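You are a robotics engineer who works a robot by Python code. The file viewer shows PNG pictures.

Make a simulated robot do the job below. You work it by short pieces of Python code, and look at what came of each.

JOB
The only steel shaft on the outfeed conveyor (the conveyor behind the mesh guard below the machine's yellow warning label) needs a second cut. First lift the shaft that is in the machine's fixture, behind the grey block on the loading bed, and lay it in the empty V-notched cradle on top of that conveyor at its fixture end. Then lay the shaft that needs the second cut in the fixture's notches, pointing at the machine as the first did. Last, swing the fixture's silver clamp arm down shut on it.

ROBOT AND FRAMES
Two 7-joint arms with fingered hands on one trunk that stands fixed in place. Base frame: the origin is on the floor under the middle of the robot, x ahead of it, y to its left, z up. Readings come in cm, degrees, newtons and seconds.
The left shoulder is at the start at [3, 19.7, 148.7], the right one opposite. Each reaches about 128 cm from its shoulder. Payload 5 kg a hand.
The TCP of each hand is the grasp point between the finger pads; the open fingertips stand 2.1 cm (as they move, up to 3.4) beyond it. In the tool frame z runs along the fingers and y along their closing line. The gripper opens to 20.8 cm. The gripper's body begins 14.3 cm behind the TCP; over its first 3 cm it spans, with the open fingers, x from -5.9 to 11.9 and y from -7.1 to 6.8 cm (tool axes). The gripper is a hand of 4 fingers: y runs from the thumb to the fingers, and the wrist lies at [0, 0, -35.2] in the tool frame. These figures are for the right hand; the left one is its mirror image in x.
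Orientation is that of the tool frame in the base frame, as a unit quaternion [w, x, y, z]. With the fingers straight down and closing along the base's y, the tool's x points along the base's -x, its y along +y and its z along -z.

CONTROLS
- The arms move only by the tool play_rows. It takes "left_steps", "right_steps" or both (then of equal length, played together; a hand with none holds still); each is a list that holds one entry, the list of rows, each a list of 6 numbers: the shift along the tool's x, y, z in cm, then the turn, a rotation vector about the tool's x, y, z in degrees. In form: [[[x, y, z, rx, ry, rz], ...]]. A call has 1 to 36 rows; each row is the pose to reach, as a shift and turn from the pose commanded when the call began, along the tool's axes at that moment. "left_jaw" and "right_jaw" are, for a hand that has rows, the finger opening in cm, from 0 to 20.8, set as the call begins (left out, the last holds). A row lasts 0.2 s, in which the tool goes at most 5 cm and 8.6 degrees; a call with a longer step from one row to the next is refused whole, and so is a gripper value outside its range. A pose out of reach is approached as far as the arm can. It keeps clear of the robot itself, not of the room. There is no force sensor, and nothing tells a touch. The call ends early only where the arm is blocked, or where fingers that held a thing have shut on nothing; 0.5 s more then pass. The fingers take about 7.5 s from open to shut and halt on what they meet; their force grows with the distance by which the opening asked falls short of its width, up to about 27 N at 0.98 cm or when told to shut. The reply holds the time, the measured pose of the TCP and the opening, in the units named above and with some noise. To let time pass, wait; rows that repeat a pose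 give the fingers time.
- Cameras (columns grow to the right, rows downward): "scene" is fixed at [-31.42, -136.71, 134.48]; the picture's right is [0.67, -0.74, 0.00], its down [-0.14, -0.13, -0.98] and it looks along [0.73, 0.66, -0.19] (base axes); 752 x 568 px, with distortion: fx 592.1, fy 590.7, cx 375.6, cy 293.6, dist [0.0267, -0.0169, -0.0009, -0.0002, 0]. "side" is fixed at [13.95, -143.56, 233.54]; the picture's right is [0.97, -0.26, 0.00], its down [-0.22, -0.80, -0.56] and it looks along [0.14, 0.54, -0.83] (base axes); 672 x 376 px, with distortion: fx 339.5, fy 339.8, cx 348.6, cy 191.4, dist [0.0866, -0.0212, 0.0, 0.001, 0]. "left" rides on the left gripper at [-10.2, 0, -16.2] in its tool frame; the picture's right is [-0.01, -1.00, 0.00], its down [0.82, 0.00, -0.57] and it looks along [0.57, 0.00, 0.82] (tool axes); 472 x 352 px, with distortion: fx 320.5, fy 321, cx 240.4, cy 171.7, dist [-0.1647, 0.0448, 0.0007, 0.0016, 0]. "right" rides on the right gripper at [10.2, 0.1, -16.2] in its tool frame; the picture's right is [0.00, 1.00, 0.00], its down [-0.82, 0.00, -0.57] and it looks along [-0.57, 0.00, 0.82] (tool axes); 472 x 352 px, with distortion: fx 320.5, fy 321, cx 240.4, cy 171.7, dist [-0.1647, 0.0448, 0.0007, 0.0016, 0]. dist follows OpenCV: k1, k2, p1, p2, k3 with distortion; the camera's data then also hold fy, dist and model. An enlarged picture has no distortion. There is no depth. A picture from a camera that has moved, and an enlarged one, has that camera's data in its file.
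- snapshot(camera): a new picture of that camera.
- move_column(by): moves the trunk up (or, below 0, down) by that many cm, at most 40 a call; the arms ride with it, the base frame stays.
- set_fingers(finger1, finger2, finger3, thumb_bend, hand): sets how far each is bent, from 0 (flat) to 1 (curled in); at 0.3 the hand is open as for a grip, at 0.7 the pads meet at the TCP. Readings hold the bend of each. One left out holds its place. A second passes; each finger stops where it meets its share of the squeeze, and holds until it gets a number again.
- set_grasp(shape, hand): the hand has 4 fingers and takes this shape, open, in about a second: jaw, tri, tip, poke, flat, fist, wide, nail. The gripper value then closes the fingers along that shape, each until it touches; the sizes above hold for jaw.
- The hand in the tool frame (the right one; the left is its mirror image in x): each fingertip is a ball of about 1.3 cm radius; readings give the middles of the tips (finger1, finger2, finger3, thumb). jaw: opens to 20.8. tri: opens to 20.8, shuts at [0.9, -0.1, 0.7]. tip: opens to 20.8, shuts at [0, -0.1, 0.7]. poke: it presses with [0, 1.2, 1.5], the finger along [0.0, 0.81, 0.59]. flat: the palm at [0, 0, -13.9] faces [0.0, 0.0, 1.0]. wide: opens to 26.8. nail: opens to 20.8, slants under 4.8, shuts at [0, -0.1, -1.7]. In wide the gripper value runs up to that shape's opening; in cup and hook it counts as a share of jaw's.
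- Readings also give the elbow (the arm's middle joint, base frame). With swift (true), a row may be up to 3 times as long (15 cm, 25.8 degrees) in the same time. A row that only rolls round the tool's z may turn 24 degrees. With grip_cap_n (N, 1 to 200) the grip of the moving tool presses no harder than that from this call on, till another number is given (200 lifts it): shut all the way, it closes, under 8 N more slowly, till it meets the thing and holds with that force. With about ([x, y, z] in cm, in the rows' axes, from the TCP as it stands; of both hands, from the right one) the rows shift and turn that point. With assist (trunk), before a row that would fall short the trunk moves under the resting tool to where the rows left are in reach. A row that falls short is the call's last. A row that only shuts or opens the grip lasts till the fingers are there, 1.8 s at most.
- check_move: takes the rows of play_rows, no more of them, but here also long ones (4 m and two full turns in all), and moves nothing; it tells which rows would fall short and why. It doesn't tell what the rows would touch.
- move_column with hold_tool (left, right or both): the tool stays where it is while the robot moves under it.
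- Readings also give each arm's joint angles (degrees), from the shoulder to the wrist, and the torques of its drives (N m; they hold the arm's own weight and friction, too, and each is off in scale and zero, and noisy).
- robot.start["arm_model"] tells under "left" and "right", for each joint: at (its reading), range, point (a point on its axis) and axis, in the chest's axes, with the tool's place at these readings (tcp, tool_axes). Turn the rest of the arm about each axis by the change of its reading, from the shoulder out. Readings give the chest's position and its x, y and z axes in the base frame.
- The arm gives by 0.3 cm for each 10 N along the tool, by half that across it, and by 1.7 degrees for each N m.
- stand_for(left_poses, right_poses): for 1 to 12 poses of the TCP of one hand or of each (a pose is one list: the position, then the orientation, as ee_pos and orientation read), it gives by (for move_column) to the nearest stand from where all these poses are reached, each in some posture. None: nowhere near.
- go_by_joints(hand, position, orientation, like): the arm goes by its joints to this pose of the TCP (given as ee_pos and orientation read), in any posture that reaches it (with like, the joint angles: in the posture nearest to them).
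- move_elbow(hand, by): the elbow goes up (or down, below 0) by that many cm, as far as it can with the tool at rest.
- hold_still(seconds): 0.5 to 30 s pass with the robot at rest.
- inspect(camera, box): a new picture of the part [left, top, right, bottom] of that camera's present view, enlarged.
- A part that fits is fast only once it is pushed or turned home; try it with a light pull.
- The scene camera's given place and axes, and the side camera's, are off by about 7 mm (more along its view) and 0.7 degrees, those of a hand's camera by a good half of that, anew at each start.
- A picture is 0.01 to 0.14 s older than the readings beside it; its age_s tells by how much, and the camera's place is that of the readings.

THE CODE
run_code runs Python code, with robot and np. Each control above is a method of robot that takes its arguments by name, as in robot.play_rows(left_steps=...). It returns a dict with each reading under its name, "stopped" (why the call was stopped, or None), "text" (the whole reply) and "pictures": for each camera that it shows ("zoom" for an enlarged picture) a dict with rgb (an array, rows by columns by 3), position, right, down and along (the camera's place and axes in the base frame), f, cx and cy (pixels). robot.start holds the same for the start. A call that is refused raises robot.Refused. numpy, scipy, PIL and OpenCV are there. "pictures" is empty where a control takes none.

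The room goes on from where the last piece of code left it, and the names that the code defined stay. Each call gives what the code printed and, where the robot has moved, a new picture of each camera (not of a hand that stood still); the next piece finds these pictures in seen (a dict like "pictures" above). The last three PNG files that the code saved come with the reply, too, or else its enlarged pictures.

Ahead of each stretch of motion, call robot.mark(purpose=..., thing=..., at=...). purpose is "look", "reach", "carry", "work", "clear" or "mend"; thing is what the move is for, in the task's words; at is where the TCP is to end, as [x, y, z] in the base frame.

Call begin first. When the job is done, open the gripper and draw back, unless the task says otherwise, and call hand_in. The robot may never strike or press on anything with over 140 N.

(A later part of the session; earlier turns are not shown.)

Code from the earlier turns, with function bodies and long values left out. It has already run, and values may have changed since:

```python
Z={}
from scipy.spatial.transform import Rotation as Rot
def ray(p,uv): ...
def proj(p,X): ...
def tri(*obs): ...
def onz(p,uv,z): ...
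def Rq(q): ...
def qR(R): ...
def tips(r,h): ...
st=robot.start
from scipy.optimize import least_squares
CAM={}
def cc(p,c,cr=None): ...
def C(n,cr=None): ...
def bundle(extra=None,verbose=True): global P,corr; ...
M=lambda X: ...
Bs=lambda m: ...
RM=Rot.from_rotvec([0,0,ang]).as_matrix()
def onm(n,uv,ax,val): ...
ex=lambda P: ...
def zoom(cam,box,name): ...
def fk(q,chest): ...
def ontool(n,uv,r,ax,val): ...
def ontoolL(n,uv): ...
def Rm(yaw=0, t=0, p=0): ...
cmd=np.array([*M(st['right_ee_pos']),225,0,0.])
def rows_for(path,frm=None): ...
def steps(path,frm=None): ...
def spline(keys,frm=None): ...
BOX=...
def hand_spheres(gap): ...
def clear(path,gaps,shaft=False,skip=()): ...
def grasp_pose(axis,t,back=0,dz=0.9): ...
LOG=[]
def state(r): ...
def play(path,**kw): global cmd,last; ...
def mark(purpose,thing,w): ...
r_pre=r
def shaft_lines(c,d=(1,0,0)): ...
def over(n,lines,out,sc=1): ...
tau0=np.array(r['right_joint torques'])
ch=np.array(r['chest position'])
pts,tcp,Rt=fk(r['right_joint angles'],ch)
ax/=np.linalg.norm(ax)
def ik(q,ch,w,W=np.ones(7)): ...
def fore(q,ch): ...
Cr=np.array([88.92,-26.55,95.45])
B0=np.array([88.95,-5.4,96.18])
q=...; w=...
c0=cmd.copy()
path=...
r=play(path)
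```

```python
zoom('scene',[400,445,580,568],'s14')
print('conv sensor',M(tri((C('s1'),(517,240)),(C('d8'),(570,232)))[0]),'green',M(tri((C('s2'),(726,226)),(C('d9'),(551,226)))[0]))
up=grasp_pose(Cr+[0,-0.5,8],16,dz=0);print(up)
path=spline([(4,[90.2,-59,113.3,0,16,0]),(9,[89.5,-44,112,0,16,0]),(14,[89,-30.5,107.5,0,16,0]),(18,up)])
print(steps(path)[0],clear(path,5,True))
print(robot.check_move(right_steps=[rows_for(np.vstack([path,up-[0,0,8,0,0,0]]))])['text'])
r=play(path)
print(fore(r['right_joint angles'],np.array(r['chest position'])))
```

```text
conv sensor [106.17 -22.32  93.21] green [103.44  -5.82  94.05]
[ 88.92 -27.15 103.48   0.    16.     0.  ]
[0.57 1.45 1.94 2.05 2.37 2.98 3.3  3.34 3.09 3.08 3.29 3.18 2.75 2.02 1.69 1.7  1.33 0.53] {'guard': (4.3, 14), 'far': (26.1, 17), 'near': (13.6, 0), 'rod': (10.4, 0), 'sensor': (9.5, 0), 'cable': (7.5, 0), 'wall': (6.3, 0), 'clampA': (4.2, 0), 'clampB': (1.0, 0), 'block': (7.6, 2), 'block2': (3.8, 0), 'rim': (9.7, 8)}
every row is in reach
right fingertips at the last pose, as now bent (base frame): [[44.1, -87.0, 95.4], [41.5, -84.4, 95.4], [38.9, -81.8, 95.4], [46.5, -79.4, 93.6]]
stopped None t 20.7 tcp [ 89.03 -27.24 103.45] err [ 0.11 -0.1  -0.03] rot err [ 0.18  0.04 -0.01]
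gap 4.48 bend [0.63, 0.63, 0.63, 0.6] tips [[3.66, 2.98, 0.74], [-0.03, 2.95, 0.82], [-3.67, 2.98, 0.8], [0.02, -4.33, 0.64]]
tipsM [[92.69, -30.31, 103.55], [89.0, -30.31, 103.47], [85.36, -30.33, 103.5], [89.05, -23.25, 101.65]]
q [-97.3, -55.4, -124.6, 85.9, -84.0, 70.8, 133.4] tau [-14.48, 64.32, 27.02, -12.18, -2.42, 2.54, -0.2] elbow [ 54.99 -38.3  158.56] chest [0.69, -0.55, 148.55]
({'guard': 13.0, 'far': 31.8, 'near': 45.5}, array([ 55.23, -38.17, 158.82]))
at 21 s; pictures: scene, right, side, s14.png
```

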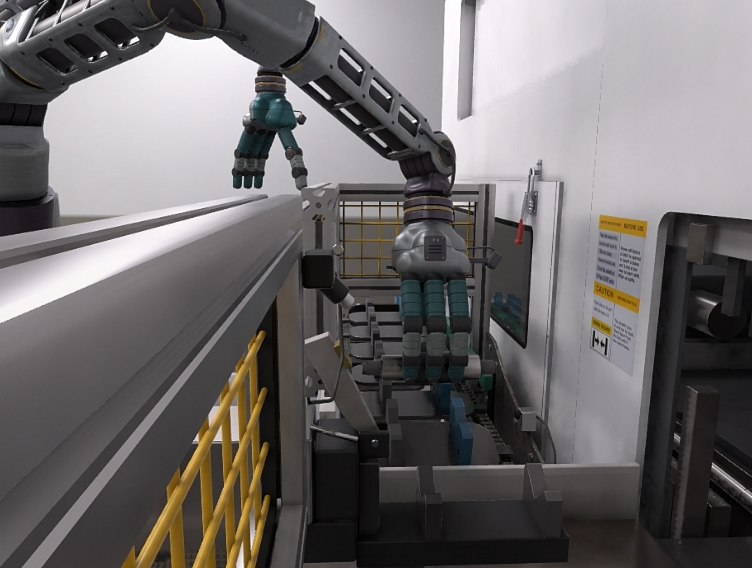

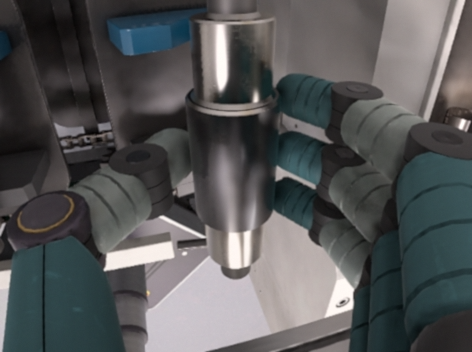

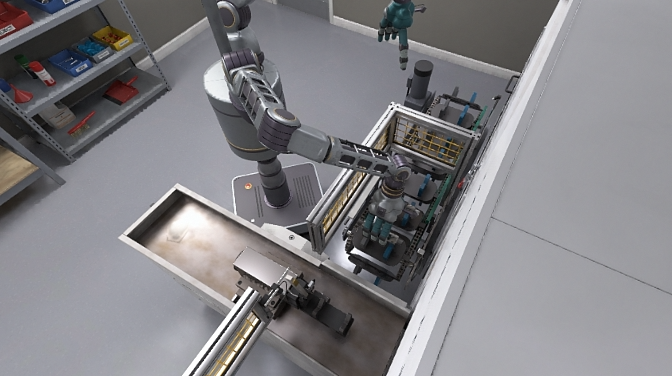

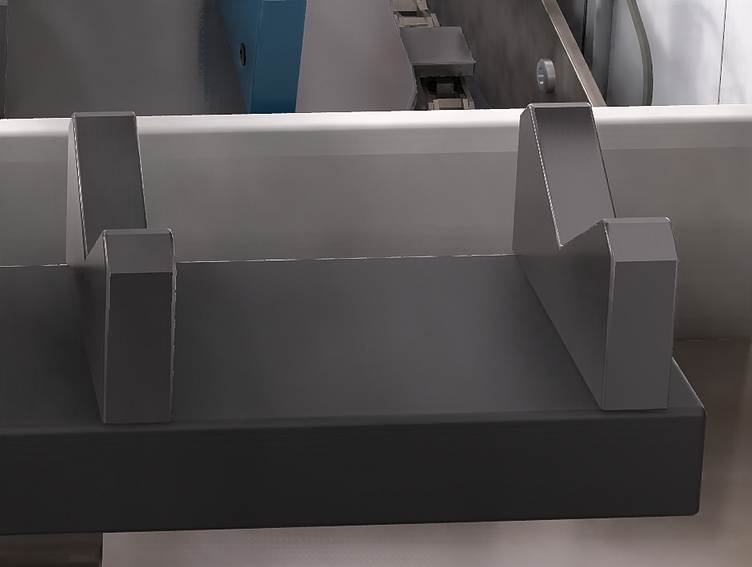

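```python
zoom('scene',[350,345,510,465],'s15');zoom('side',[345,205,425,275],'d12')
Z['rC']=seen['right'];CAM['rC']='right'
Rn=RM.T@Rq(r['right_orientation']);pn=M(r['right_ee_pos'])
sc=pn+Rn@[0,-0.62,0.0];print(sc)
L=shaft_lines(sc,Rn[:,0])+[M([P[k] for k in('cb_farL','cb_farR','cb_farVR','cb_farVL','cb_farL')]),M([P[k] for k in('cb_nearL','cb_nearR','cb_nearVR','cb_nearVL','cb_nearL')]),M([P['cg_farL'],P['cg_farR']])]
over('s15',L,'o1.png');over('d12',L,'o2.png');over('rC',L,'o3.png',2)
ch=np.array(r['chest position']);q=r['right_joint angles']
for w in np.linspace(cmd,cmd-[0,0,8,0,0,0],5): q=ik(q,ch,w)
print(q,fore(q,ch))
```

```text
[ 89.03 -26.65 103.28]
[ -99.33  -62.71 -128.68   81.73  -88.76   67.35  134.61] ({'guard': 6.8, 'far': 31.2, 'near': 42.7}, array([ 56.85, -37.35, 152.64]))
at 21 s; pictures: o1.png, o2.png, o3.png
```

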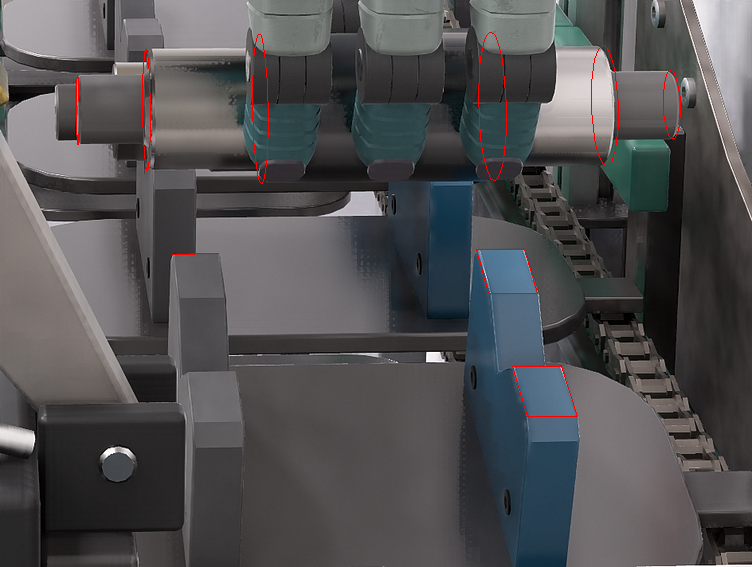

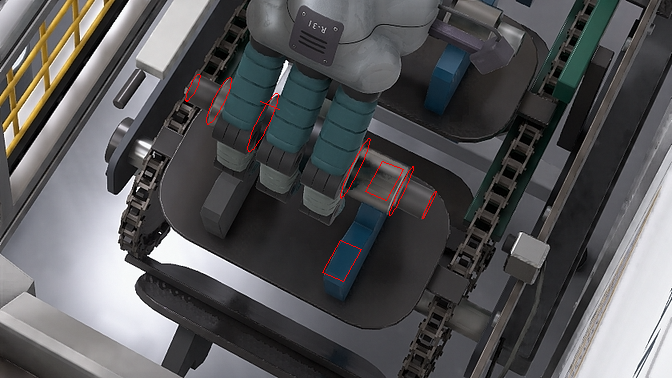

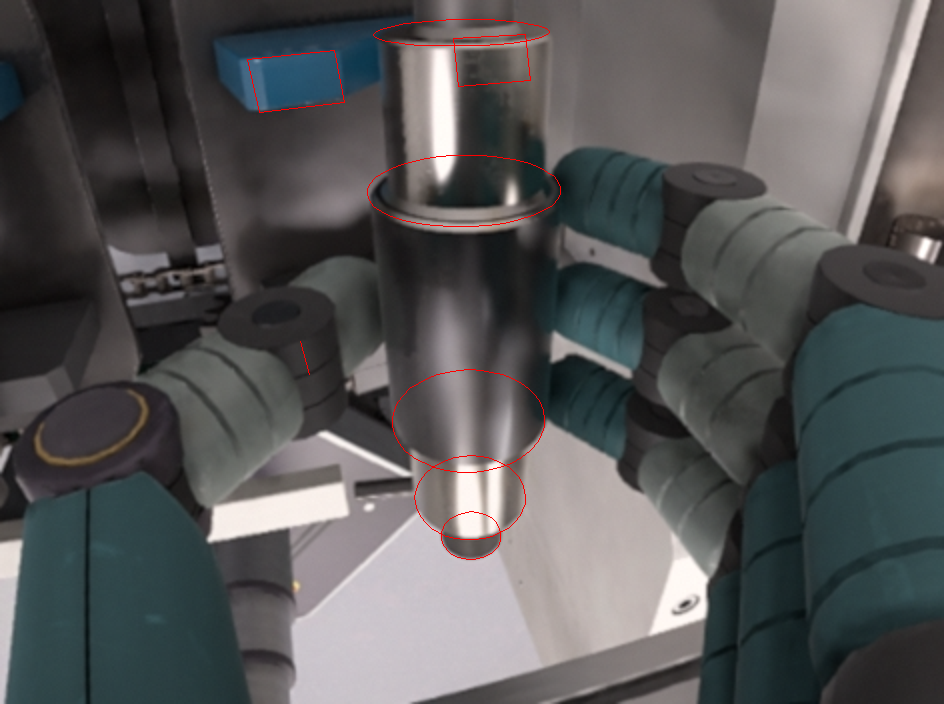

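```python
def ik_elbow(q,ch,w,ez):
    Rd=RM@Rm(*w[3:]);pd=Bs(w[:3])
    def e(q):
        P_,p,R=fk(q,ch);return np.r_[pd-p,30*Rot.from_matrix(Rd@R.T).as_rotvec(),P_[3][2]-ez]
    return least_squares(e,np.array(q,float)).x
print(M(fk(r['right_joint angles'],ch)[1]),r['chest axes'])
for de in (0,3,6,9,12):
    q=ik_elbow(r['right_joint angles'],ch,cmd+[0,0,.8,0,0,0],158.8+de);print(de,q)
    for w in np.linspace(cmd,cmd-[0,0,7.4,0,0,0],5): q=ik(q,ch,w)
    print('  cradle',q,fore(q,ch))
    for w in np.linspace(w,grasp_pose(B0+[0,0,.5],16,dz=0),10): q=ik(q,ch,w)
    print('  B',q,fore(q,ch))
```

```text
[ 88.9  -27.22 104.53] [[1.0, 0.0001, -0.0044], [0.0, 1.0, 0.0046], [0.0044, -0.0046, 1.0]]
0 [ -97.81  -55.4  -125.34   85.45  -83.44   70.57  132.99]
  cradle [ -99.48  -61.92 -129.03   82.06  -87.99   67.18  134.52] ({'guard': 7.3, 'far': 31.2, 'near': 43.1}, array([ 56.84, -37.27, 153.29]))
  B [-116.5   -66.92 -129.21   79.2   -87.72   74.77  147.72] ({'guard': 8.4, 'far': 9.6, 'near': 55.3}, array([ 62.52, -25.08, 150.86]))
3 [-101.92  -51.4  -133.8    85.45  -77.42   65.07  131.99]
  cradle [-103.47  -58.22 -137.24   82.06  -81.89   61.75  133.99] ({'guard': 8.4, 'far': 31.2, 'near': 46.3}, array([ 57.76, -35.03, 156.16]))
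  B [-120.14  -63.38 -136.99   79.2   -81.62   69.57  147.21] ({'guard': 9.4, 'far': 9.6, 'near': 58.1}, array([ 62.83, -23.09, 153.81]))
6 [-107.84  -47.51 -144.57   85.45  -69.97   58.92  129.95]
  cradle [-109.11  -54.61 -147.64   82.06  -74.2    55.51  132.44] ({'guard': 9.3, 'far': 31.2, 'near': 50.4}, array([ 58.77, -31.9 , 159.09]))
  B [-125.35  -59.8  -146.96   79.2   -73.92   63.45  145.76] ({'guard': 10.3, 'far': 9.6, 'near': 61.9}, array([ 63.  , -20.21, 156.99]))
9 [-117.12  -43.99 -159.78   85.45  -59.37   51.61  125.74]
  cradle [-117.83  -51.35 -162.35   82.06  -62.86   47.81  128.59] ({'guard': 10.2, 'far': 31.2, 'near': 55.0}, array([ 59.92, -27.18, 162.06]))
  B [-133.64  -56.39 -161.44   79.2   -62.49   55.63  142.14] ({'guard': 10.9, 'far': 9.6, 'near': 67.4}, array([ 62.87, -15.63, 160.47]))
12 [-141.8   -43.61 -197.69   85.45  -27.23   38.9   106.96]
  cradle [-140.03  -51.38 -197.83   82.06  -27.23   34.44  108.55] ({'guard': 11.0, 'far': 31.0, 'near': 60.9}, array([ 61.62, -14.8 , 164.8 ]))
  B [-156.33  -56.43 -198.81   79.2   -25.9    41.29  122.67] ({'guard': 11.1, 'far': 9.6, 'near': 79.4}, array([ 60.95,  -2.45, 164.33]))
at 21 s; pictures: none, as the robot has not moved
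```

```python
dn=cmd+[-0.05,0.1,-7.9,0,0,0]
mark('carry',"the shaft from the fixture, into the empty V-notched cradle",dn)
r=robot.move_elbow(hand='right',by=5);state(r)
q=r['right_joint angles']
for w in np.linspace(cmd,dn+[0,0,.5,0,0,0],5): q=ik(q,ch,w)
print(q,fore(q,ch))
if np.linalg.norm(M(r['right_ee_pos'])-pn)<0.35:
    r=play(spline([(5,dn+[0,-.05,2.2,0,0,0]),(10,dn)]))
    print(fore(r['right_joint angles'],ch))
    zoom('scene',[350,370,510,490],'s16')
```

```text
stopped None t 22.0 tcp [ 89.14 -27.05 104.74] err [0.22 0.1  1.26] rot err [-0.1  -0.21 -0.12]
gap 3.44 bend [0.68, 0.68, 0.68, 0.64] tips [[3.67, 2.03, 0.57], [-0.06, 2.03, 0.5], [-3.67, 2.01, 0.39], [-0.02, -2.23, 0.03]]
tipsM [[92.81, -29.16, 104.77], [89.08, -29.14, 104.82], [85.47, -29.08, 104.91], [89.13, -24.91, 104.09]]
q [-106.2, -46.9, -141.5, 86.0, -71.1, 60.4, 130.4] tau [-8.95, 47.65, 12.11, -11.09, -0.97, 0.96, -0.07] elbow [ 55.82 -33.26 164.73] chest [0.58, -0.37, 148.12]
[-107.83  -55.3  -145.29   82.18  -75.99   56.86  133.02] ({'guard': 9.1, 'far': 31.1, 'near': 49.5}, array([ 58.57, -32.6 , 158.52]))
at 22 s; pictures: scene, right, side
```

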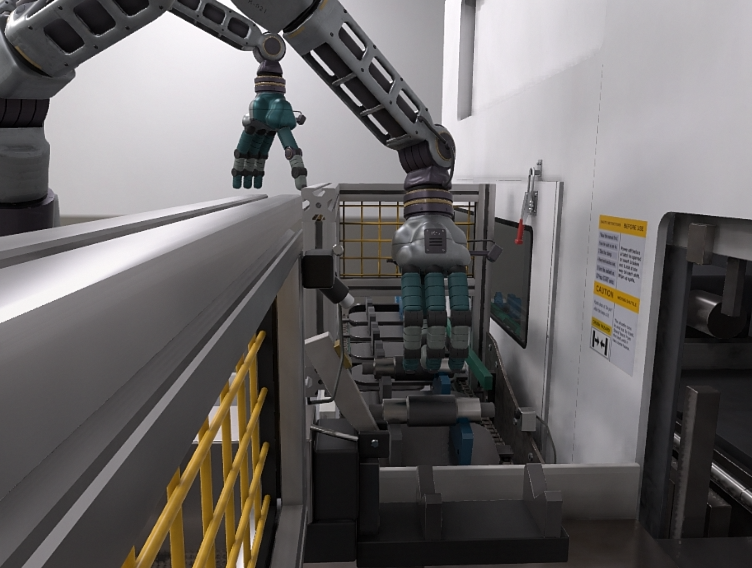

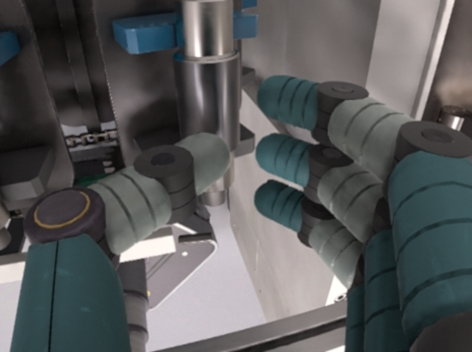

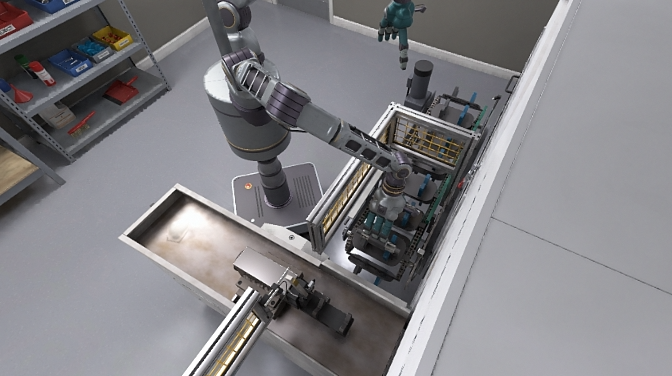

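```python
last=r;print(r['text'])
zoom('scene',[350,370,510,490],'s16');zoom('side',[345,205,425,275],'d13');zoom('right',[90,0,330,220],'r5')
L=shaft_lines(Cr)+[M([P[k] for k in('cb_farL','cb_farR','cb_farVR','cb_farVL','cb_farL')]),M([P[k] for k in('cb_nearL','cb_nearR','cb_nearVR','cb_nearVL','cb_nearL')])]
over('s16',L,'o1.png');over('d13',L,'o2.png');over('r5',L,'o3.png',2)
```

```text
time: 22.0
left_ee_pos: [75.3, -2.44, 132.75]
left_orientation: [-0.001, 0.0, 1.0, 0.0]
left_finger_gap: 20.79
left_shape: jaw
left_bend: [0.3, 0.3, 0.3, 0.3]
left_fingertips: [[-3.66, 11.73, 0.81], [-0.07, 11.68, 0.78], [3.74, 11.73, 0.82], [0.03, -11.98, 0.6]]
left_joint angles: [-25.9, 45.2, -8.4, 76.6, -14.1, 65.9, 116.2]
left_joint torques: [-14.46, -47.41, 4.75, -17.52, -0.01, 0.35, 0.16]
left_elbow: [36.6, 15.09, 182.23]
right_ee_pos: [43.91, -82.16, 104.74]
right_orientation: [0.13, 0.914, -0.38, -0.052]
right_finger_gap: 3.44
right_shape: jaw
right_bend: [0.68, 0.68, 0.68, 0.64]
right_fingertips: [[3.67, 2.03, 0.57], [-0.06, 2.03, 0.5], [-3.67, 2.01, 0.39], [-0.02, -2.23, 0.03]]
right_joint angles: [-106.2, -46.9, -141.5, 86.0, -71.1, 60.4, 130.4]
right_joint torques: [-8.95, 47.65, 12.11, -11.09, -0.97, 0.96, -0.07]
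right_elbow: [15.95, -62.99, 164.73]
trunk travel left (down, up): [-33.9, 15.1]
chest position: [0.58, -0.37, 148.12]
chest axes: [[1.0, -0.0003, -0.0041], [0.0003, 1.0, 0.002], [0.0041, -0.0021, 1.0]]
at 23 s; pictures: o1.png, o2.png, o3.png
```

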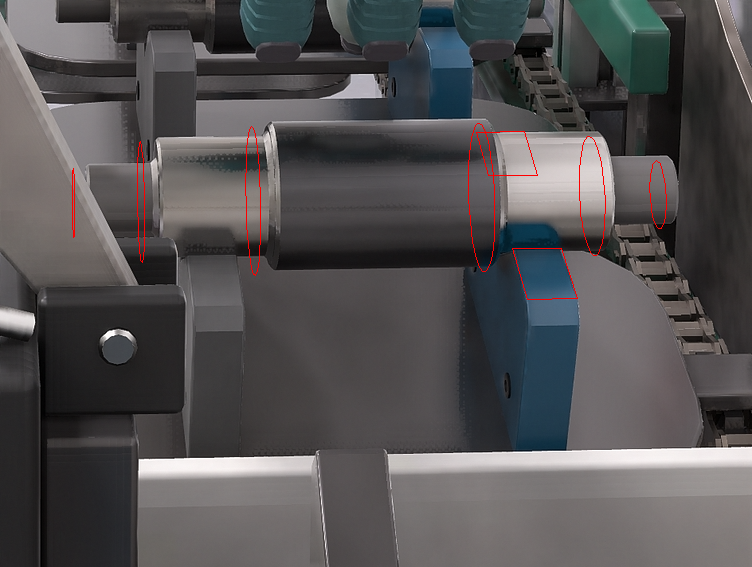

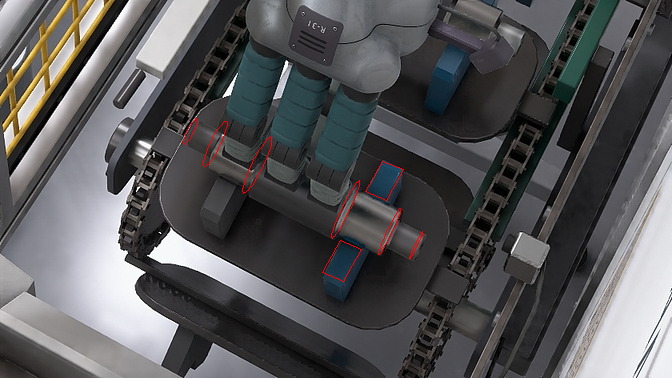

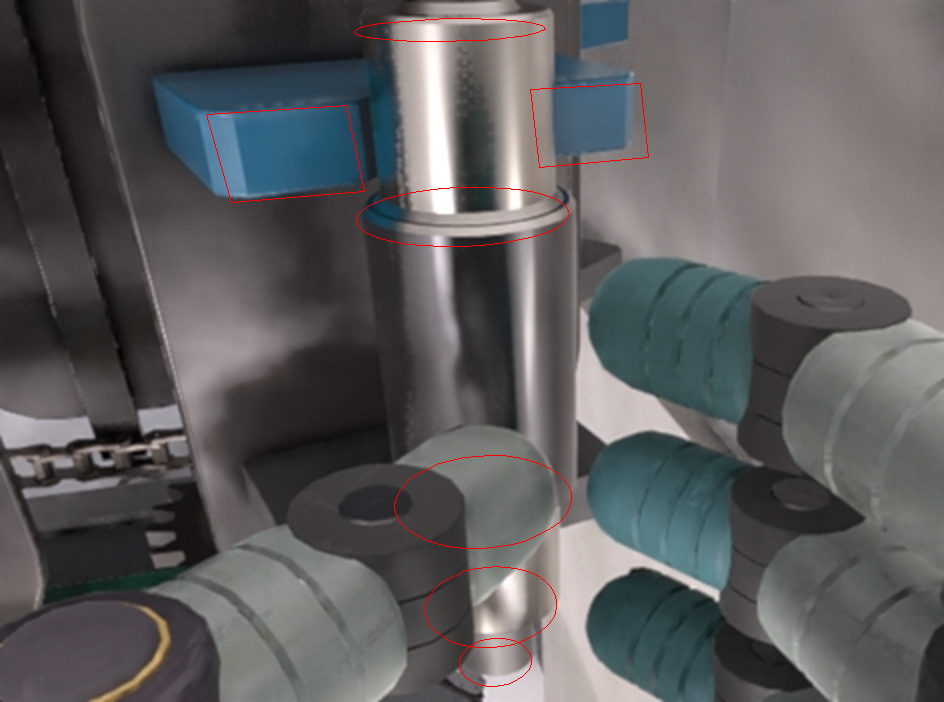

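```python
r=robot.snapshot(camera='right');print(r['text'])
if 'right_ee_pos' in r: state(r)
else: r=last
zoom('side',[360,125,450,205],'d14');zoom('scene',[370,110,500,230],'s17')
pts,tcp,Rt=fk(r['right_joint angles'],np.array(r['chest position']))
Rn=RM.T@Rq(r['right_orientation']);pn=M(r['right_ee_pos']);wc=pn+Rn@[0,0,-35.2]
fa=M(pts[4]-pts[5]);fa/=np.linalg.norm(fa);a6=np.cross(fa,Rn[:,2]);a6/=np.linalg.norm(a6);print(wc,a6)
def circ(c,n,rr):
    a=np.cross(n,[1,0,0.1]);a/=np.linalg.norm(a);b=np.cross(n,a);th=np.linspace(0,2*np.pi,40);return c+rr*(np.outer(np.cos(th),a)+np.outer(np.sin(th),b))
L=[circ(wc+s*a6,a6,3.6) for s in(-5,5)]+[np.array([wc-5*a6,wc+5*a6]),np.array([[74,14,132.8],[105,14,132.8]])]
over('d14',L,'o1.png');over('s17',L,'o2.png')
zoom('scene',[225,15,325,115],'s18')
```

```text
taken
[ 89.04 -17.28 138.56] [ 0.64 -0.73  0.21]
at 23 s; pictures: o1.png, o2.png, s18.png
```

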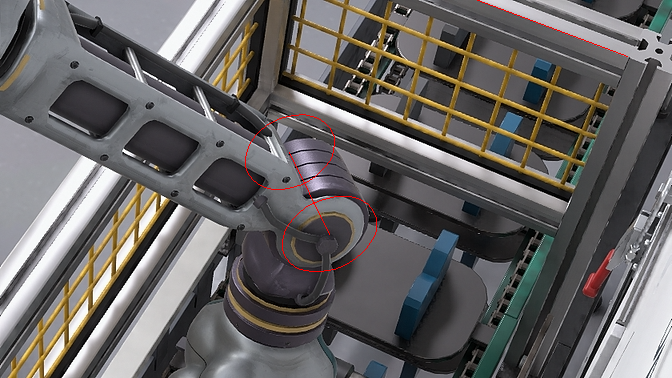

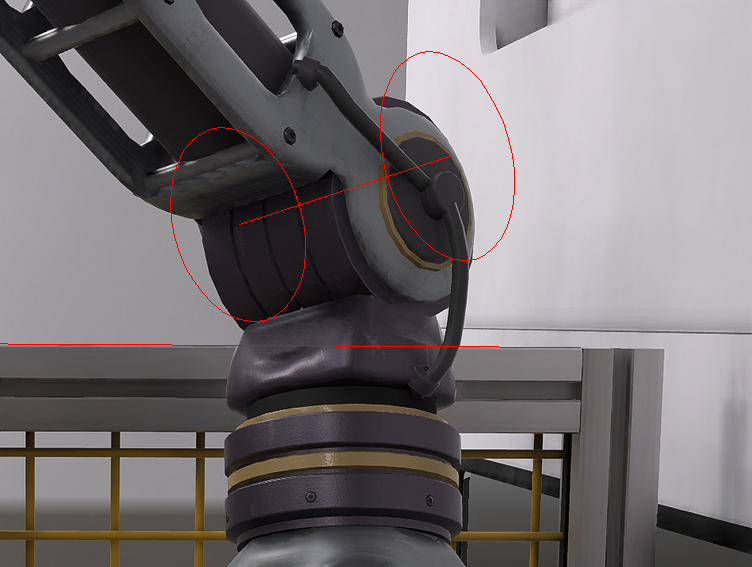

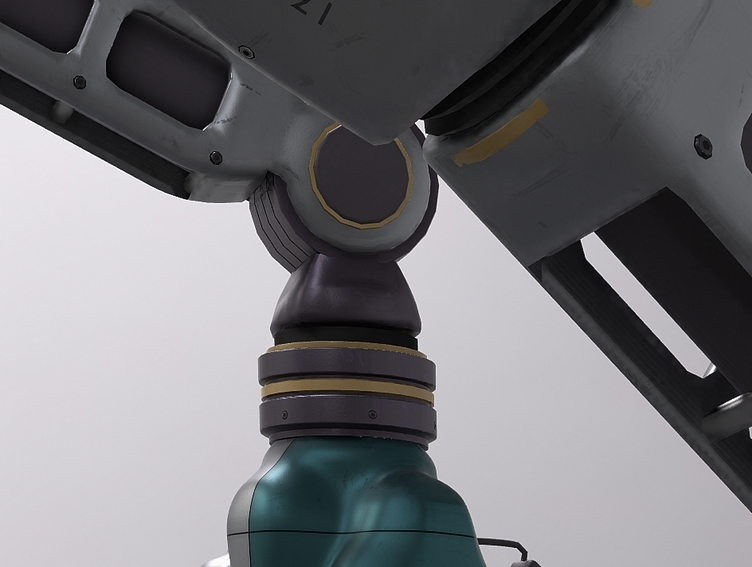

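```python
def gp(axis,t,off): return np.array([*(np.array(axis)-Rm(0,t)@np.array(off)),0,t,0])
offB=[0,-0.6,-0.65]
gB=gp(B0,22,offB);print(gB)
preB=gB+[0,0,7.5,0,-1,0]
path=spline([(4,[88.93,-23,105.3,0,17,0]),(10,[88.95,-10,105.6,0,20,0]),(15,preB)])
full=np.vstack([path,np.linspace(preB,gB,6)[1:]])
print(steps(full)[0]);print(clear(full,9.5))
for q0 in (last['right_joint angles'],LOG[-1]['right_joint angles']):
    q=q0
    for w in full: q=ik(q,ch,w+[0,0,.8,0,0,0])
    print(q,fore(q,ch-[0,0,.6]))
print(robot.check_move(right_steps=[rows_for(full)])['text'])
print(Bs(gB[:3]+np.array(last['right_fingertips'])@Rm(*gB[3:]).T))
```

```text
[88.95 -6.2  95.8   0.   22.    0.  ]
[0.47 1.16 1.48 1.46 1.76 2.34 2.6  2.56 2.2  1.54 1.13 1.18 1.1  0.82 0.32 1.5  1.5  1.5  1.5  1.5 ]
{'guard': (8.3, 0), 'far': (1.3, 19), 'near': (43.8, 0), 'rod': (36.6, 0), 'sensor': (40.3, 0), 'cable': (37.3, 0), 'wall': (7.7, 9), 'clampA': (32.6, 0), 'clampB': (30.4, 0), 'block': (29.7, 0), 'block2': (28.7, 0), 'rim': (12.3, 0)}
[-127.62  -62.1  -147.23   77.08  -77.73   69.14  148.39] ({'guard': 9.2, 'far': 6.8, 'near': 63.1}, array([ 63.56, -18.22, 154.88]))
[-119.99  -68.02 -131.82   77.08  -89.67   78.88  149.5 ] ({'guard': 7.5, 'far': 6.8, 'near': 57.6}, array([ 63.24, -22.41, 149.7 ]))
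every row is in reach
right fingertips at the last pose, as now bent (base frame): [[60.0, -71.1, 95.4], [57.4, -68.5, 95.4], [54.8, -65.9, 95.4], [59.7, -66.3, 94.4]]
[[ 59.63 -71.36  96.03]
 [ 57.01 -68.7   96.1 ]
 [ 54.5  -66.11  96.19]
 [ 59.95 -65.81  94.94]]
at 23 s; pictures: scene, right, side
```

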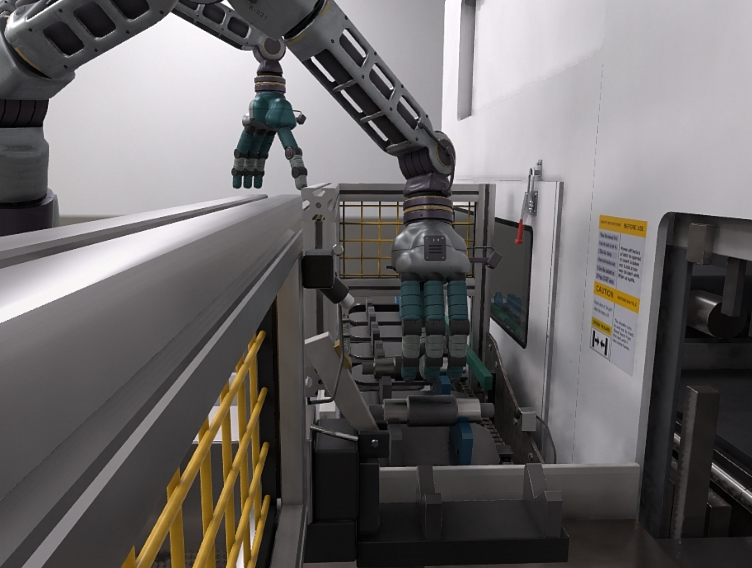

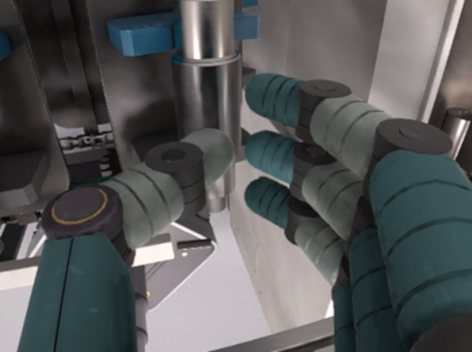

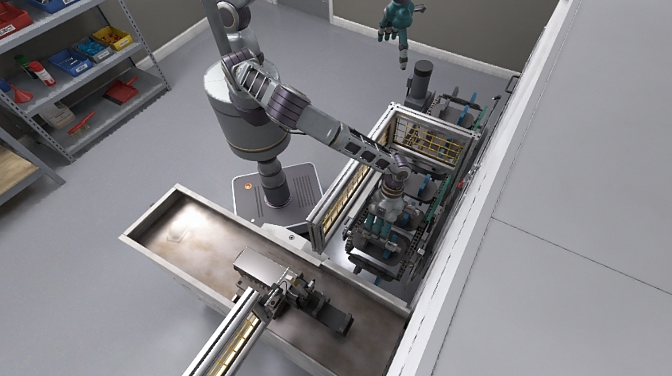

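```python
cmd[:3]+=[0.05,-0.13,-0.15]
path=spline([(4,[88.93,-23,105.3,0,17,0]),(10,[88.95,-10,105.6,0,20,0]),(15,preB)])
mark('reach',"the steel shaft on the outfeed conveyor that needs the second cut",gB)
r=play(path,right_jaw=9.3)
print(fore(r['right_joint angles'],np.array(r['chest position'])-[0,0,.6]))
Z['rB']=robot.snapshot(camera='right')['pictures']['right'];CAM['rB']='right'
zoom('right',[90,0,330,220],'r6');zoom('side',[370,110,480,230],'d15');zoom('scene',[350,300,490,400],'s19')
L=shaft_lines(B0)+[np.array([[u1,-5.4+s*2.3,95.5],[u1,-5.4+s*5.0,95.5],[u2,-5.4+s*5.0,95.5],[u2,-5.4+s*2.3,95.5],[u1,-5.4+s*2.3,95.5]]) for u1,u2 in((82.35,84.15),(93.75,95.55)) for s in(-1,1)]
over('r6',L,'o1.png',2);over('s19',L,'o2.png');over('d15',L,'o3.png')
T2=tips(r,'right');print(proj(C('s19'),T2),proj(C('r6'),T2))
```

```text
stopped None t 27.0 tcp [ 89.16  -6.07 103.5 ] err [0.21 0.13 0.2 ] rot err [0.03 0.07 0.15]
gap 9.23 bend [0.52, 0.52, 0.52, 0.52] tips [[3.73, 5.93, 0.88], [-0.02, 5.86, 0.93], [-3.7, 5.86, 0.84], [0.02, -6.23, 0.61]]
tipsM [[92.91, -11.92, 104.8], [89.16, -11.88, 104.73], [85.48, -11.86, 104.82], [89.16, -0.48, 100.7]]
q [-116.5, -64.0, -123.7, 81.2, -89.3, 84.5, 148.6] tau [-15.77, 49.42, 20.71, -5.71, -0.97, 1.54, -0.08] elbow [ 61.65 -25.43 153.58] chest [0.54, -0.42, 148.38]
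({'guard': 11.7, 'far': 8.3, 'near': 56.3}, array([ 62.09, -25.2 , 152.86]))
[[480.4  203.28]
 [374.45 205.56]
 [270.32 203.67]
 [335.37 228.28]] [[444.61 156.86]
 [425.78 241.92]
 [413.05 310.86]
 [137.79 245.44]]
at 27 s; pictures: scene, right, side, o1.png, o2.png, o3.png
```

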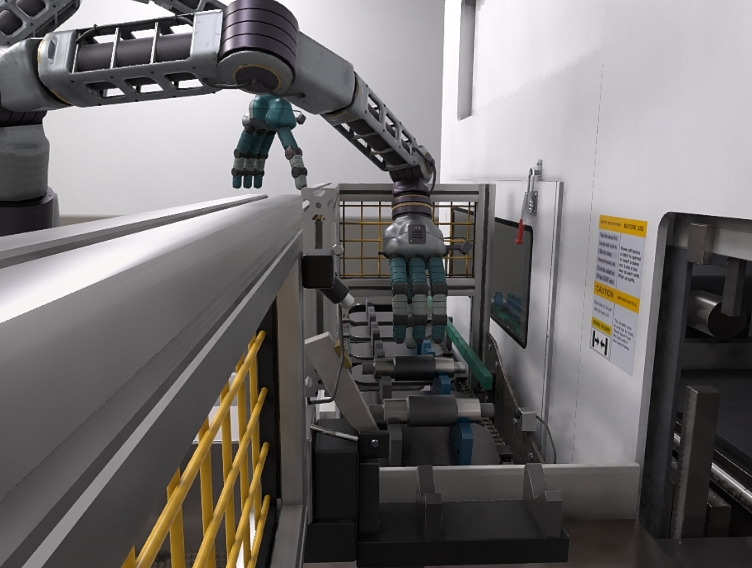

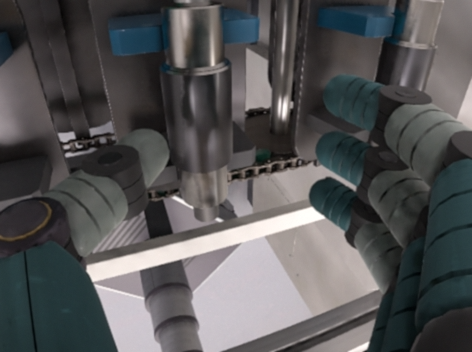

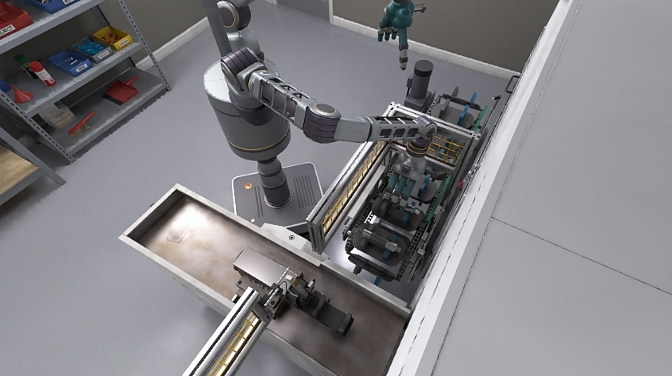

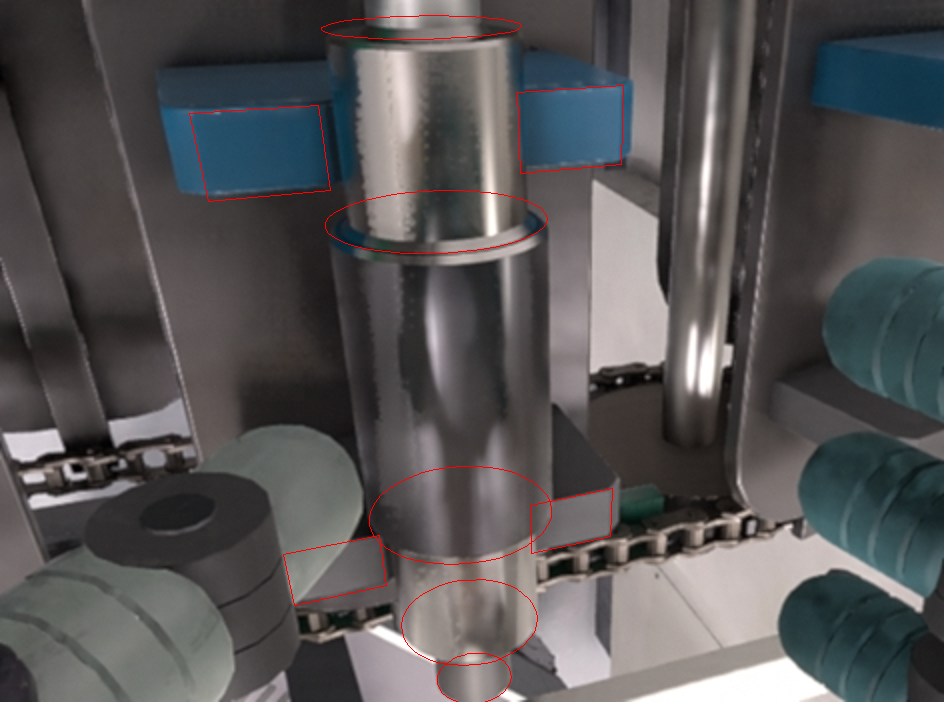

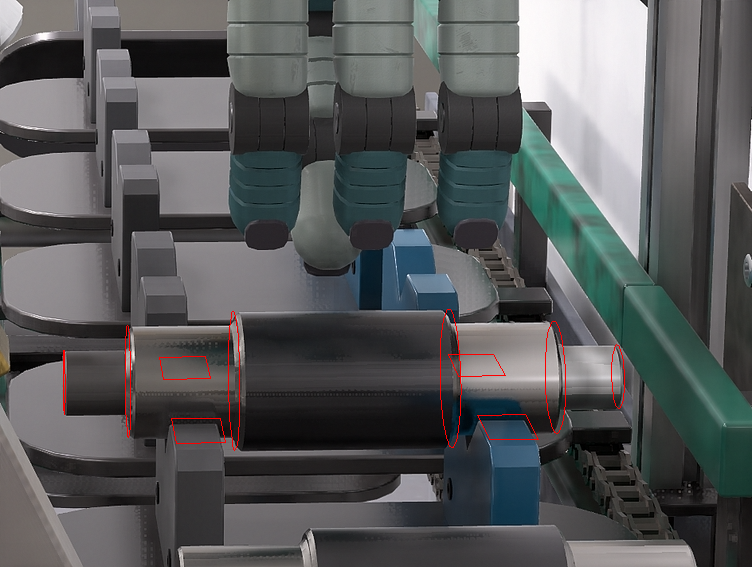

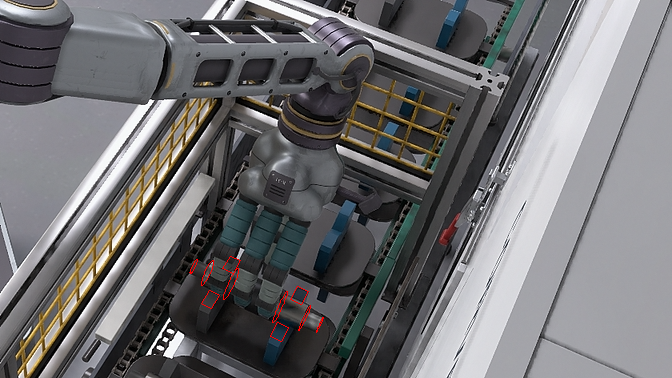

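```python
zoom('scene',[300,90,450,210],'s20')
ch=np.array(r['chest position']);q0=np.array(r['right_joint angles'])
off=np.array(r['right_ee_pos'])-fk(q0,ch)[1];print(off)
def ik_j3(q,ch,w,j3):
    Rd=RM@Rm(*w[3:]);pd=Bs(w[:3])
    def e(q):
        P_,p,R=fk(q,ch);return np.r_[pd-p,30*Rot.from_matrix(Rd@R.T).as_rotvec(),q[2]-j3]
    return least_squares(e,np.array(q,float)).x
print('now',fore(q0,ch+off))
for dz in (0,8,14):
  for j3 in (-122,-126):
    for p in (0,2):
        q=ik_j3(q0,ch+off+[0,0,dz],gB+[0,0,0,0,0,p],j3);print(dz,j3,p,q,fore(q,ch+off+[0,0,dz]))
pp=M(fk(q0,ch+off)[0]);q=ik_j3(q0,ch+off,gB,-124);p2=M(fk(q,ch+off)[0])
over('s20',[pp[3:6],p2[3:6],np.array([[73.95,-20,132.8],[73.95,10,132.8]])],'o1.png')
w=Bs(pp[5]);ax=Bs(pp[4]-pp[5]);ax/=np.linalg.norm(ax)
```

```text
[ 0.25 -0.14 -0.74]
now ({'guard': 11.8, 'far': 8.2, 'near': 56.3}, array([ 62.36, -25.12, 152.72]))
0 -122 0 [-115.84  -72.92 -122.     77.35  -97.61   85.7   149.15] ({'guard': 5.5, 'far': 6.8, 'near': 54.6}, array([ 62.72, -24.53, 145.38]))
0 -122 2 [-116.64  -73.42 -122.     74.88  -96.01   86.71  146.72] ({'guard': 5.8, 'far': 6.8, 'near': 55.1}, array([ 62.89, -23.85, 145.08]))
0 -126 0 [-117.4   -70.73 -126.     77.35  -94.29   82.86  149.45] ({'guard': 6.4, 'far': 6.8, 'near': 55.8}, array([ 62.99, -23.75, 147.14]))
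0 -126 2 [-118.14  -71.3  -126.     74.88  -92.63   83.96  146.93] ({'guard': 6.7, 'far': 6.8, 'near': 56.2}, array([ 63.15, -23.11, 146.77]))
8 -122 0 [-115.94  -80.76 -122.     71.74 -103.88   83.74  148.13] ({'guard': 5.8, 'far': 6.8, 'near': 55.8}, array([ 62.28, -23.24, 146.98]))
8 -122 2 [-116.86  -81.16 -122.     69.13 -102.07   84.56  145.58] ({'guard': 6.2, 'far': 6.8, 'near': 56.3}, array([ 62.43, -22.44, 146.79]))
8 -126 0 [-117.39  -78.64 -126.     71.74 -100.36   81.05  148.71] ({'guard': 6.7, 'far': 6.8, 'near': 56.8}, array([ 62.73, -22.56, 148.64]))
8 -126 2 [-118.25  -79.13 -126.     69.13  -98.49   81.96  146.06] ({'guard': 7.0, 'far': 6.8, 'near': 57.3}, array([ 62.86, -21.81, 148.38]))
14 -122 0 [-116.59  -86.61 -122.     65.96 -108.01   81.61  146.51] ({'guard': 6.0, 'far': 6.8, 'near': 57.2}, array([ 61.53, -21.63, 148.39]))
14 -122 2 [-117.64  -86.96 -122.     63.17 -106.03   82.33  143.84] ({'guard': 6.4, 'far': 6.8, 'near': 57.9}, array([ 61.69, -20.72, 148.27]))
14 -126 0 [-117.94  -84.63 -126.     65.96 -104.36   79.13  147.24] ({'guard': 6.8, 'far': 6.8, 'near': 58.1}, array([ 62.08, -21.05, 149.9 ]))
14 -126 2 [-118.92  -85.07 -126.     63.17 -102.32   79.94  144.45] ({'guard': 7.2, 'far': 6.8, 'near': 58.8}, array([ 62.2 , -20.18, 149.7 ]))
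at 27 s; pictures: s20.png, o1.png
```

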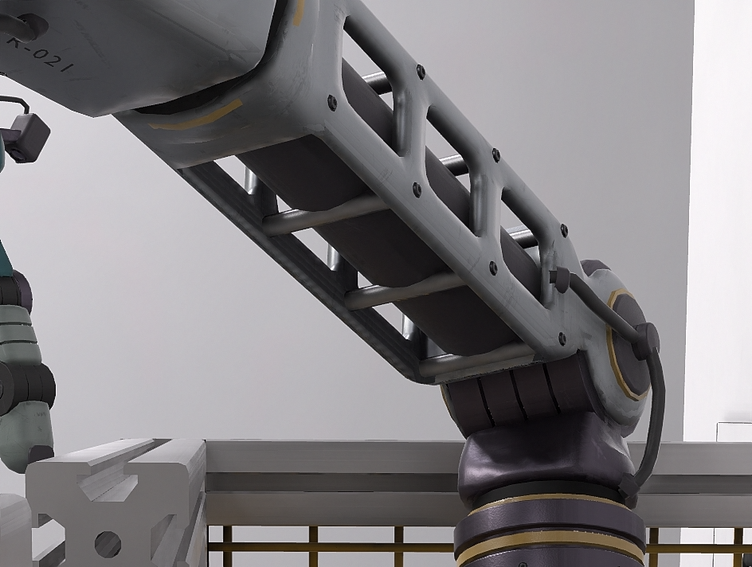

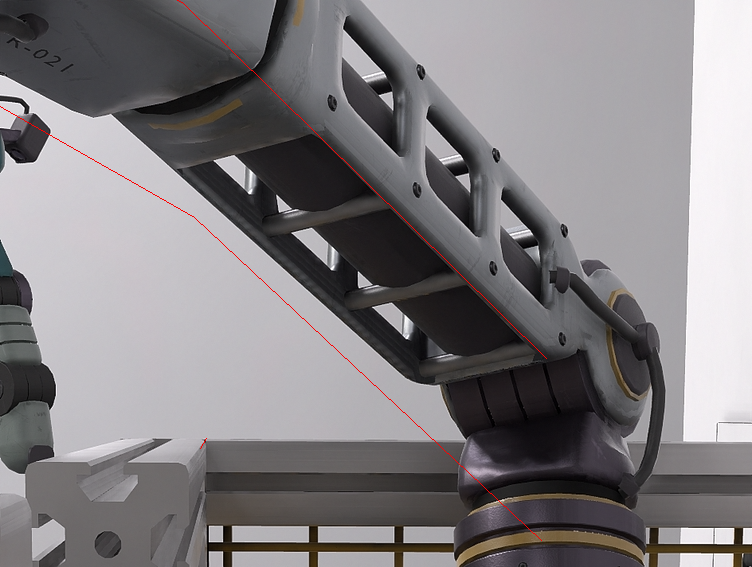

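```python
cmd[:3]=[89.14,-6.08,103.48]
B0=np.array([89.03,-5.45,96.18]);offB=[0,-0.75,-0.62]
gB=gp(B0,21,offB);print(gB)
mid=gB+[0,0.25,2.0,0,0,0]
r=play(spline([(6,mid)]))
ch=np.array(r['chest position']);q0=np.array(r['right_joint angles']);off=np.array(r['right_ee_pos'])-fk(q0,ch)[1]
q=ik_j3(q0,ch+off,gB,q0[2]+0.5);pred=fore(q,ch+off)[0];print(fore(q0,ch+off),pred)
if pred['guard']>6.3:
    r=play(spline([(4,gB)]))
    print(fore(r['right_joint angles'],ch+off))
zoom('scene',[300,110,450,230],'s21');zoom('scene',[360,330,480,410],'s22');zoom('right',[120,20,360,240],'r7')
```

```text
[89.03 -6.37 95.87  0.   21.    0.  ]
stopped None t 28.7 tcp [88.88 -6.31 97.8 ] err [-0.15 -0.19 -0.07] rot err [-0.02  0.2   0.24]
gap 9.23 bend [0.52, 0.52, 0.52, 0.52] tips [[3.73, 5.93, 0.88], [-0.02, 5.86, 0.93], [-3.7, 5.86, 0.84], [0.02, -6.23, 0.61]]
tipsM [[92.63, -12.15, 99.09], [88.88, -12.12, 99.03], [85.2, -12.1, 99.13], [88.86, -0.72, 95.0]]
q [-116.9, -68.2, -126.0, 79.1, -92.2, 81.9, 149.2] tau [-15.48, 50.85, 20.06, -4.8, -1.12, 1.55, -0.1] elbow [ 62.64 -24.58 149.67] chest [0.55, -0.42, 148.39]
({'guard': 7.9, 'far': 7.6, 'near': 55.5}, array([ 62.62, -24.59, 149.13])) {'guard': 6.5, 'far': 7.6, 'near': 55.2}
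stopped None t 29.9 tcp [88.73 -6.46 95.76] err [-0.3  -0.08 -0.11] rot err [0.13 0.12 0.14]
gap 9.23 bend [0.52, 0.52, 0.52, 0.52] tips [[3.73, 5.93, 0.88], [-0.02, 5.86, 0.93], [-3.7, 5.86, 0.84], [0.02, -6.23, 0.61]]
tipsM [[92.48, -12.3, 97.04], [88.73, -12.26, 96.98], [85.05, -12.24, 97.07], [88.74, -0.85, 92.97]]
q [-116.9, -69.7, -126.8, 78.2, -93.3, 80.9, 149.3] tau [-15.03, 50.84, 19.73, -4.26, -1.2, 1.69, -0.09] elbow [ 62.04 -24.55 148.42] chest [0.55, -0.43, 148.39]
({'guard': 6.6, 'far': 7.8, 'near': 55.2}, array([ 62.68, -24.44, 147.84]))
at 30 s; pictures: scene, right, side, s21.png, s22.png, r7.png
```

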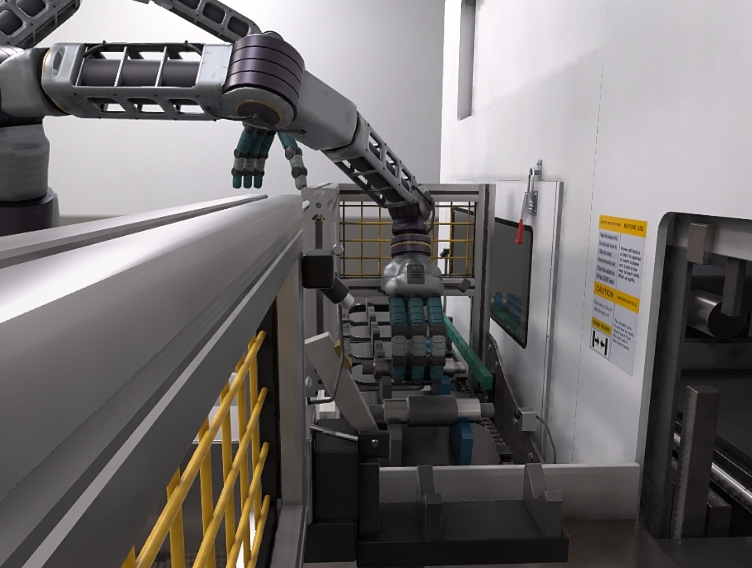

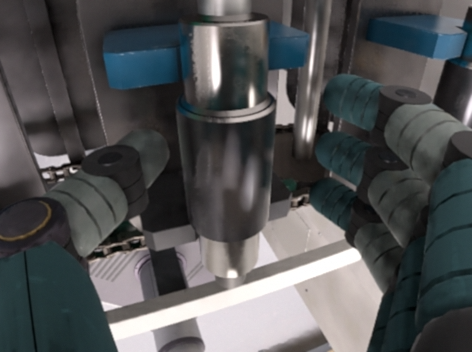

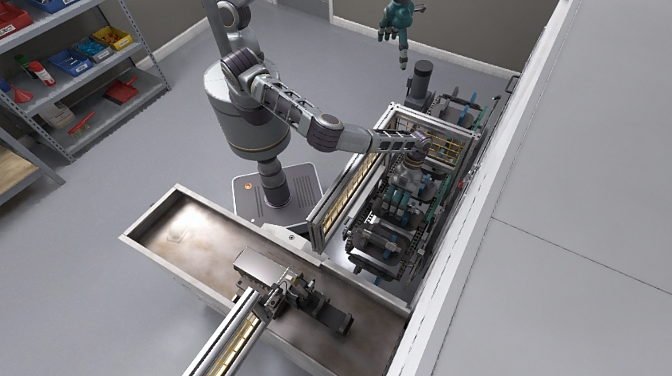

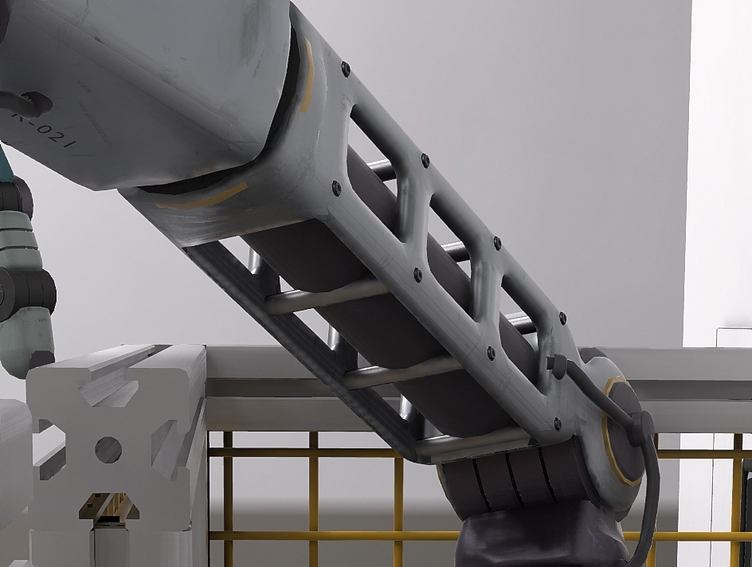

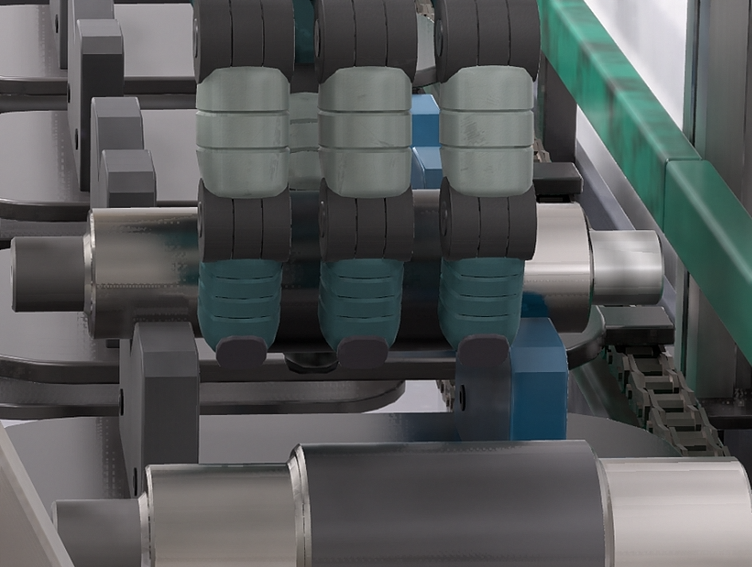

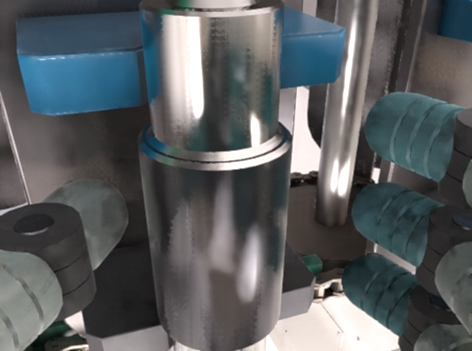

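```python
for uv in [(238.5,316),(361,316),(481,315),(361,368)]: print(onm('s22',uv,1,-12.27))
for uv in [(199,384),(512,380),(142,384),(568,380)]: print(onm('s22',uv,1,-11.0))
for uv in [(190,322),(497,317)]: print(onm('s22',uv,1,-7.75))
for uv in [(12,274),(658,266),(140,208),(140,337)]: print(onm('s22',uv,1,-5.45))
print(proj(C('s22'),tips(r,'right')))
L=shaft_lines([88.85,-5.45,96.18])+[np.array([[u1,-5.45+s*2.3,95.5],[u1,-5.45+s*5.0,95.5],[u2,-5.45+s*5.0,95.5],[u2,-5.45+s*2.3,95.5],[u1,-5.45+s*2.3,95.5]]) for u1,u2 in((82.35,84.15),(93.75,95.55)) for s in(-1,1)]
over('r7',L,'o1.png',2)
```

```text
[ 85.11 -12.27  97.03]
[ 88.86 -12.27  96.98]
[ 92.55 -12.27  96.98]
[ 88.9  -12.27  95.32]
[ 84.04 -11.    94.4 ]
[ 93.78 -11.    94.41]
[ 82.28 -11.    94.42]
[ 95.53 -11.    94.39]
[84.01 -7.75 95.28]
[93.81 -7.75 95.33]
[78.43 -5.45 96.16]
[99.41 -5.45 96.21]
[82.54 -5.45 98.33]
[82.58 -5.45 93.98]
[[479.04 313.32]
 [356.64 316.19]
 [236.32 314.34]
 [313.09 317.99]]
at 30 s; pictures: o1.png
```

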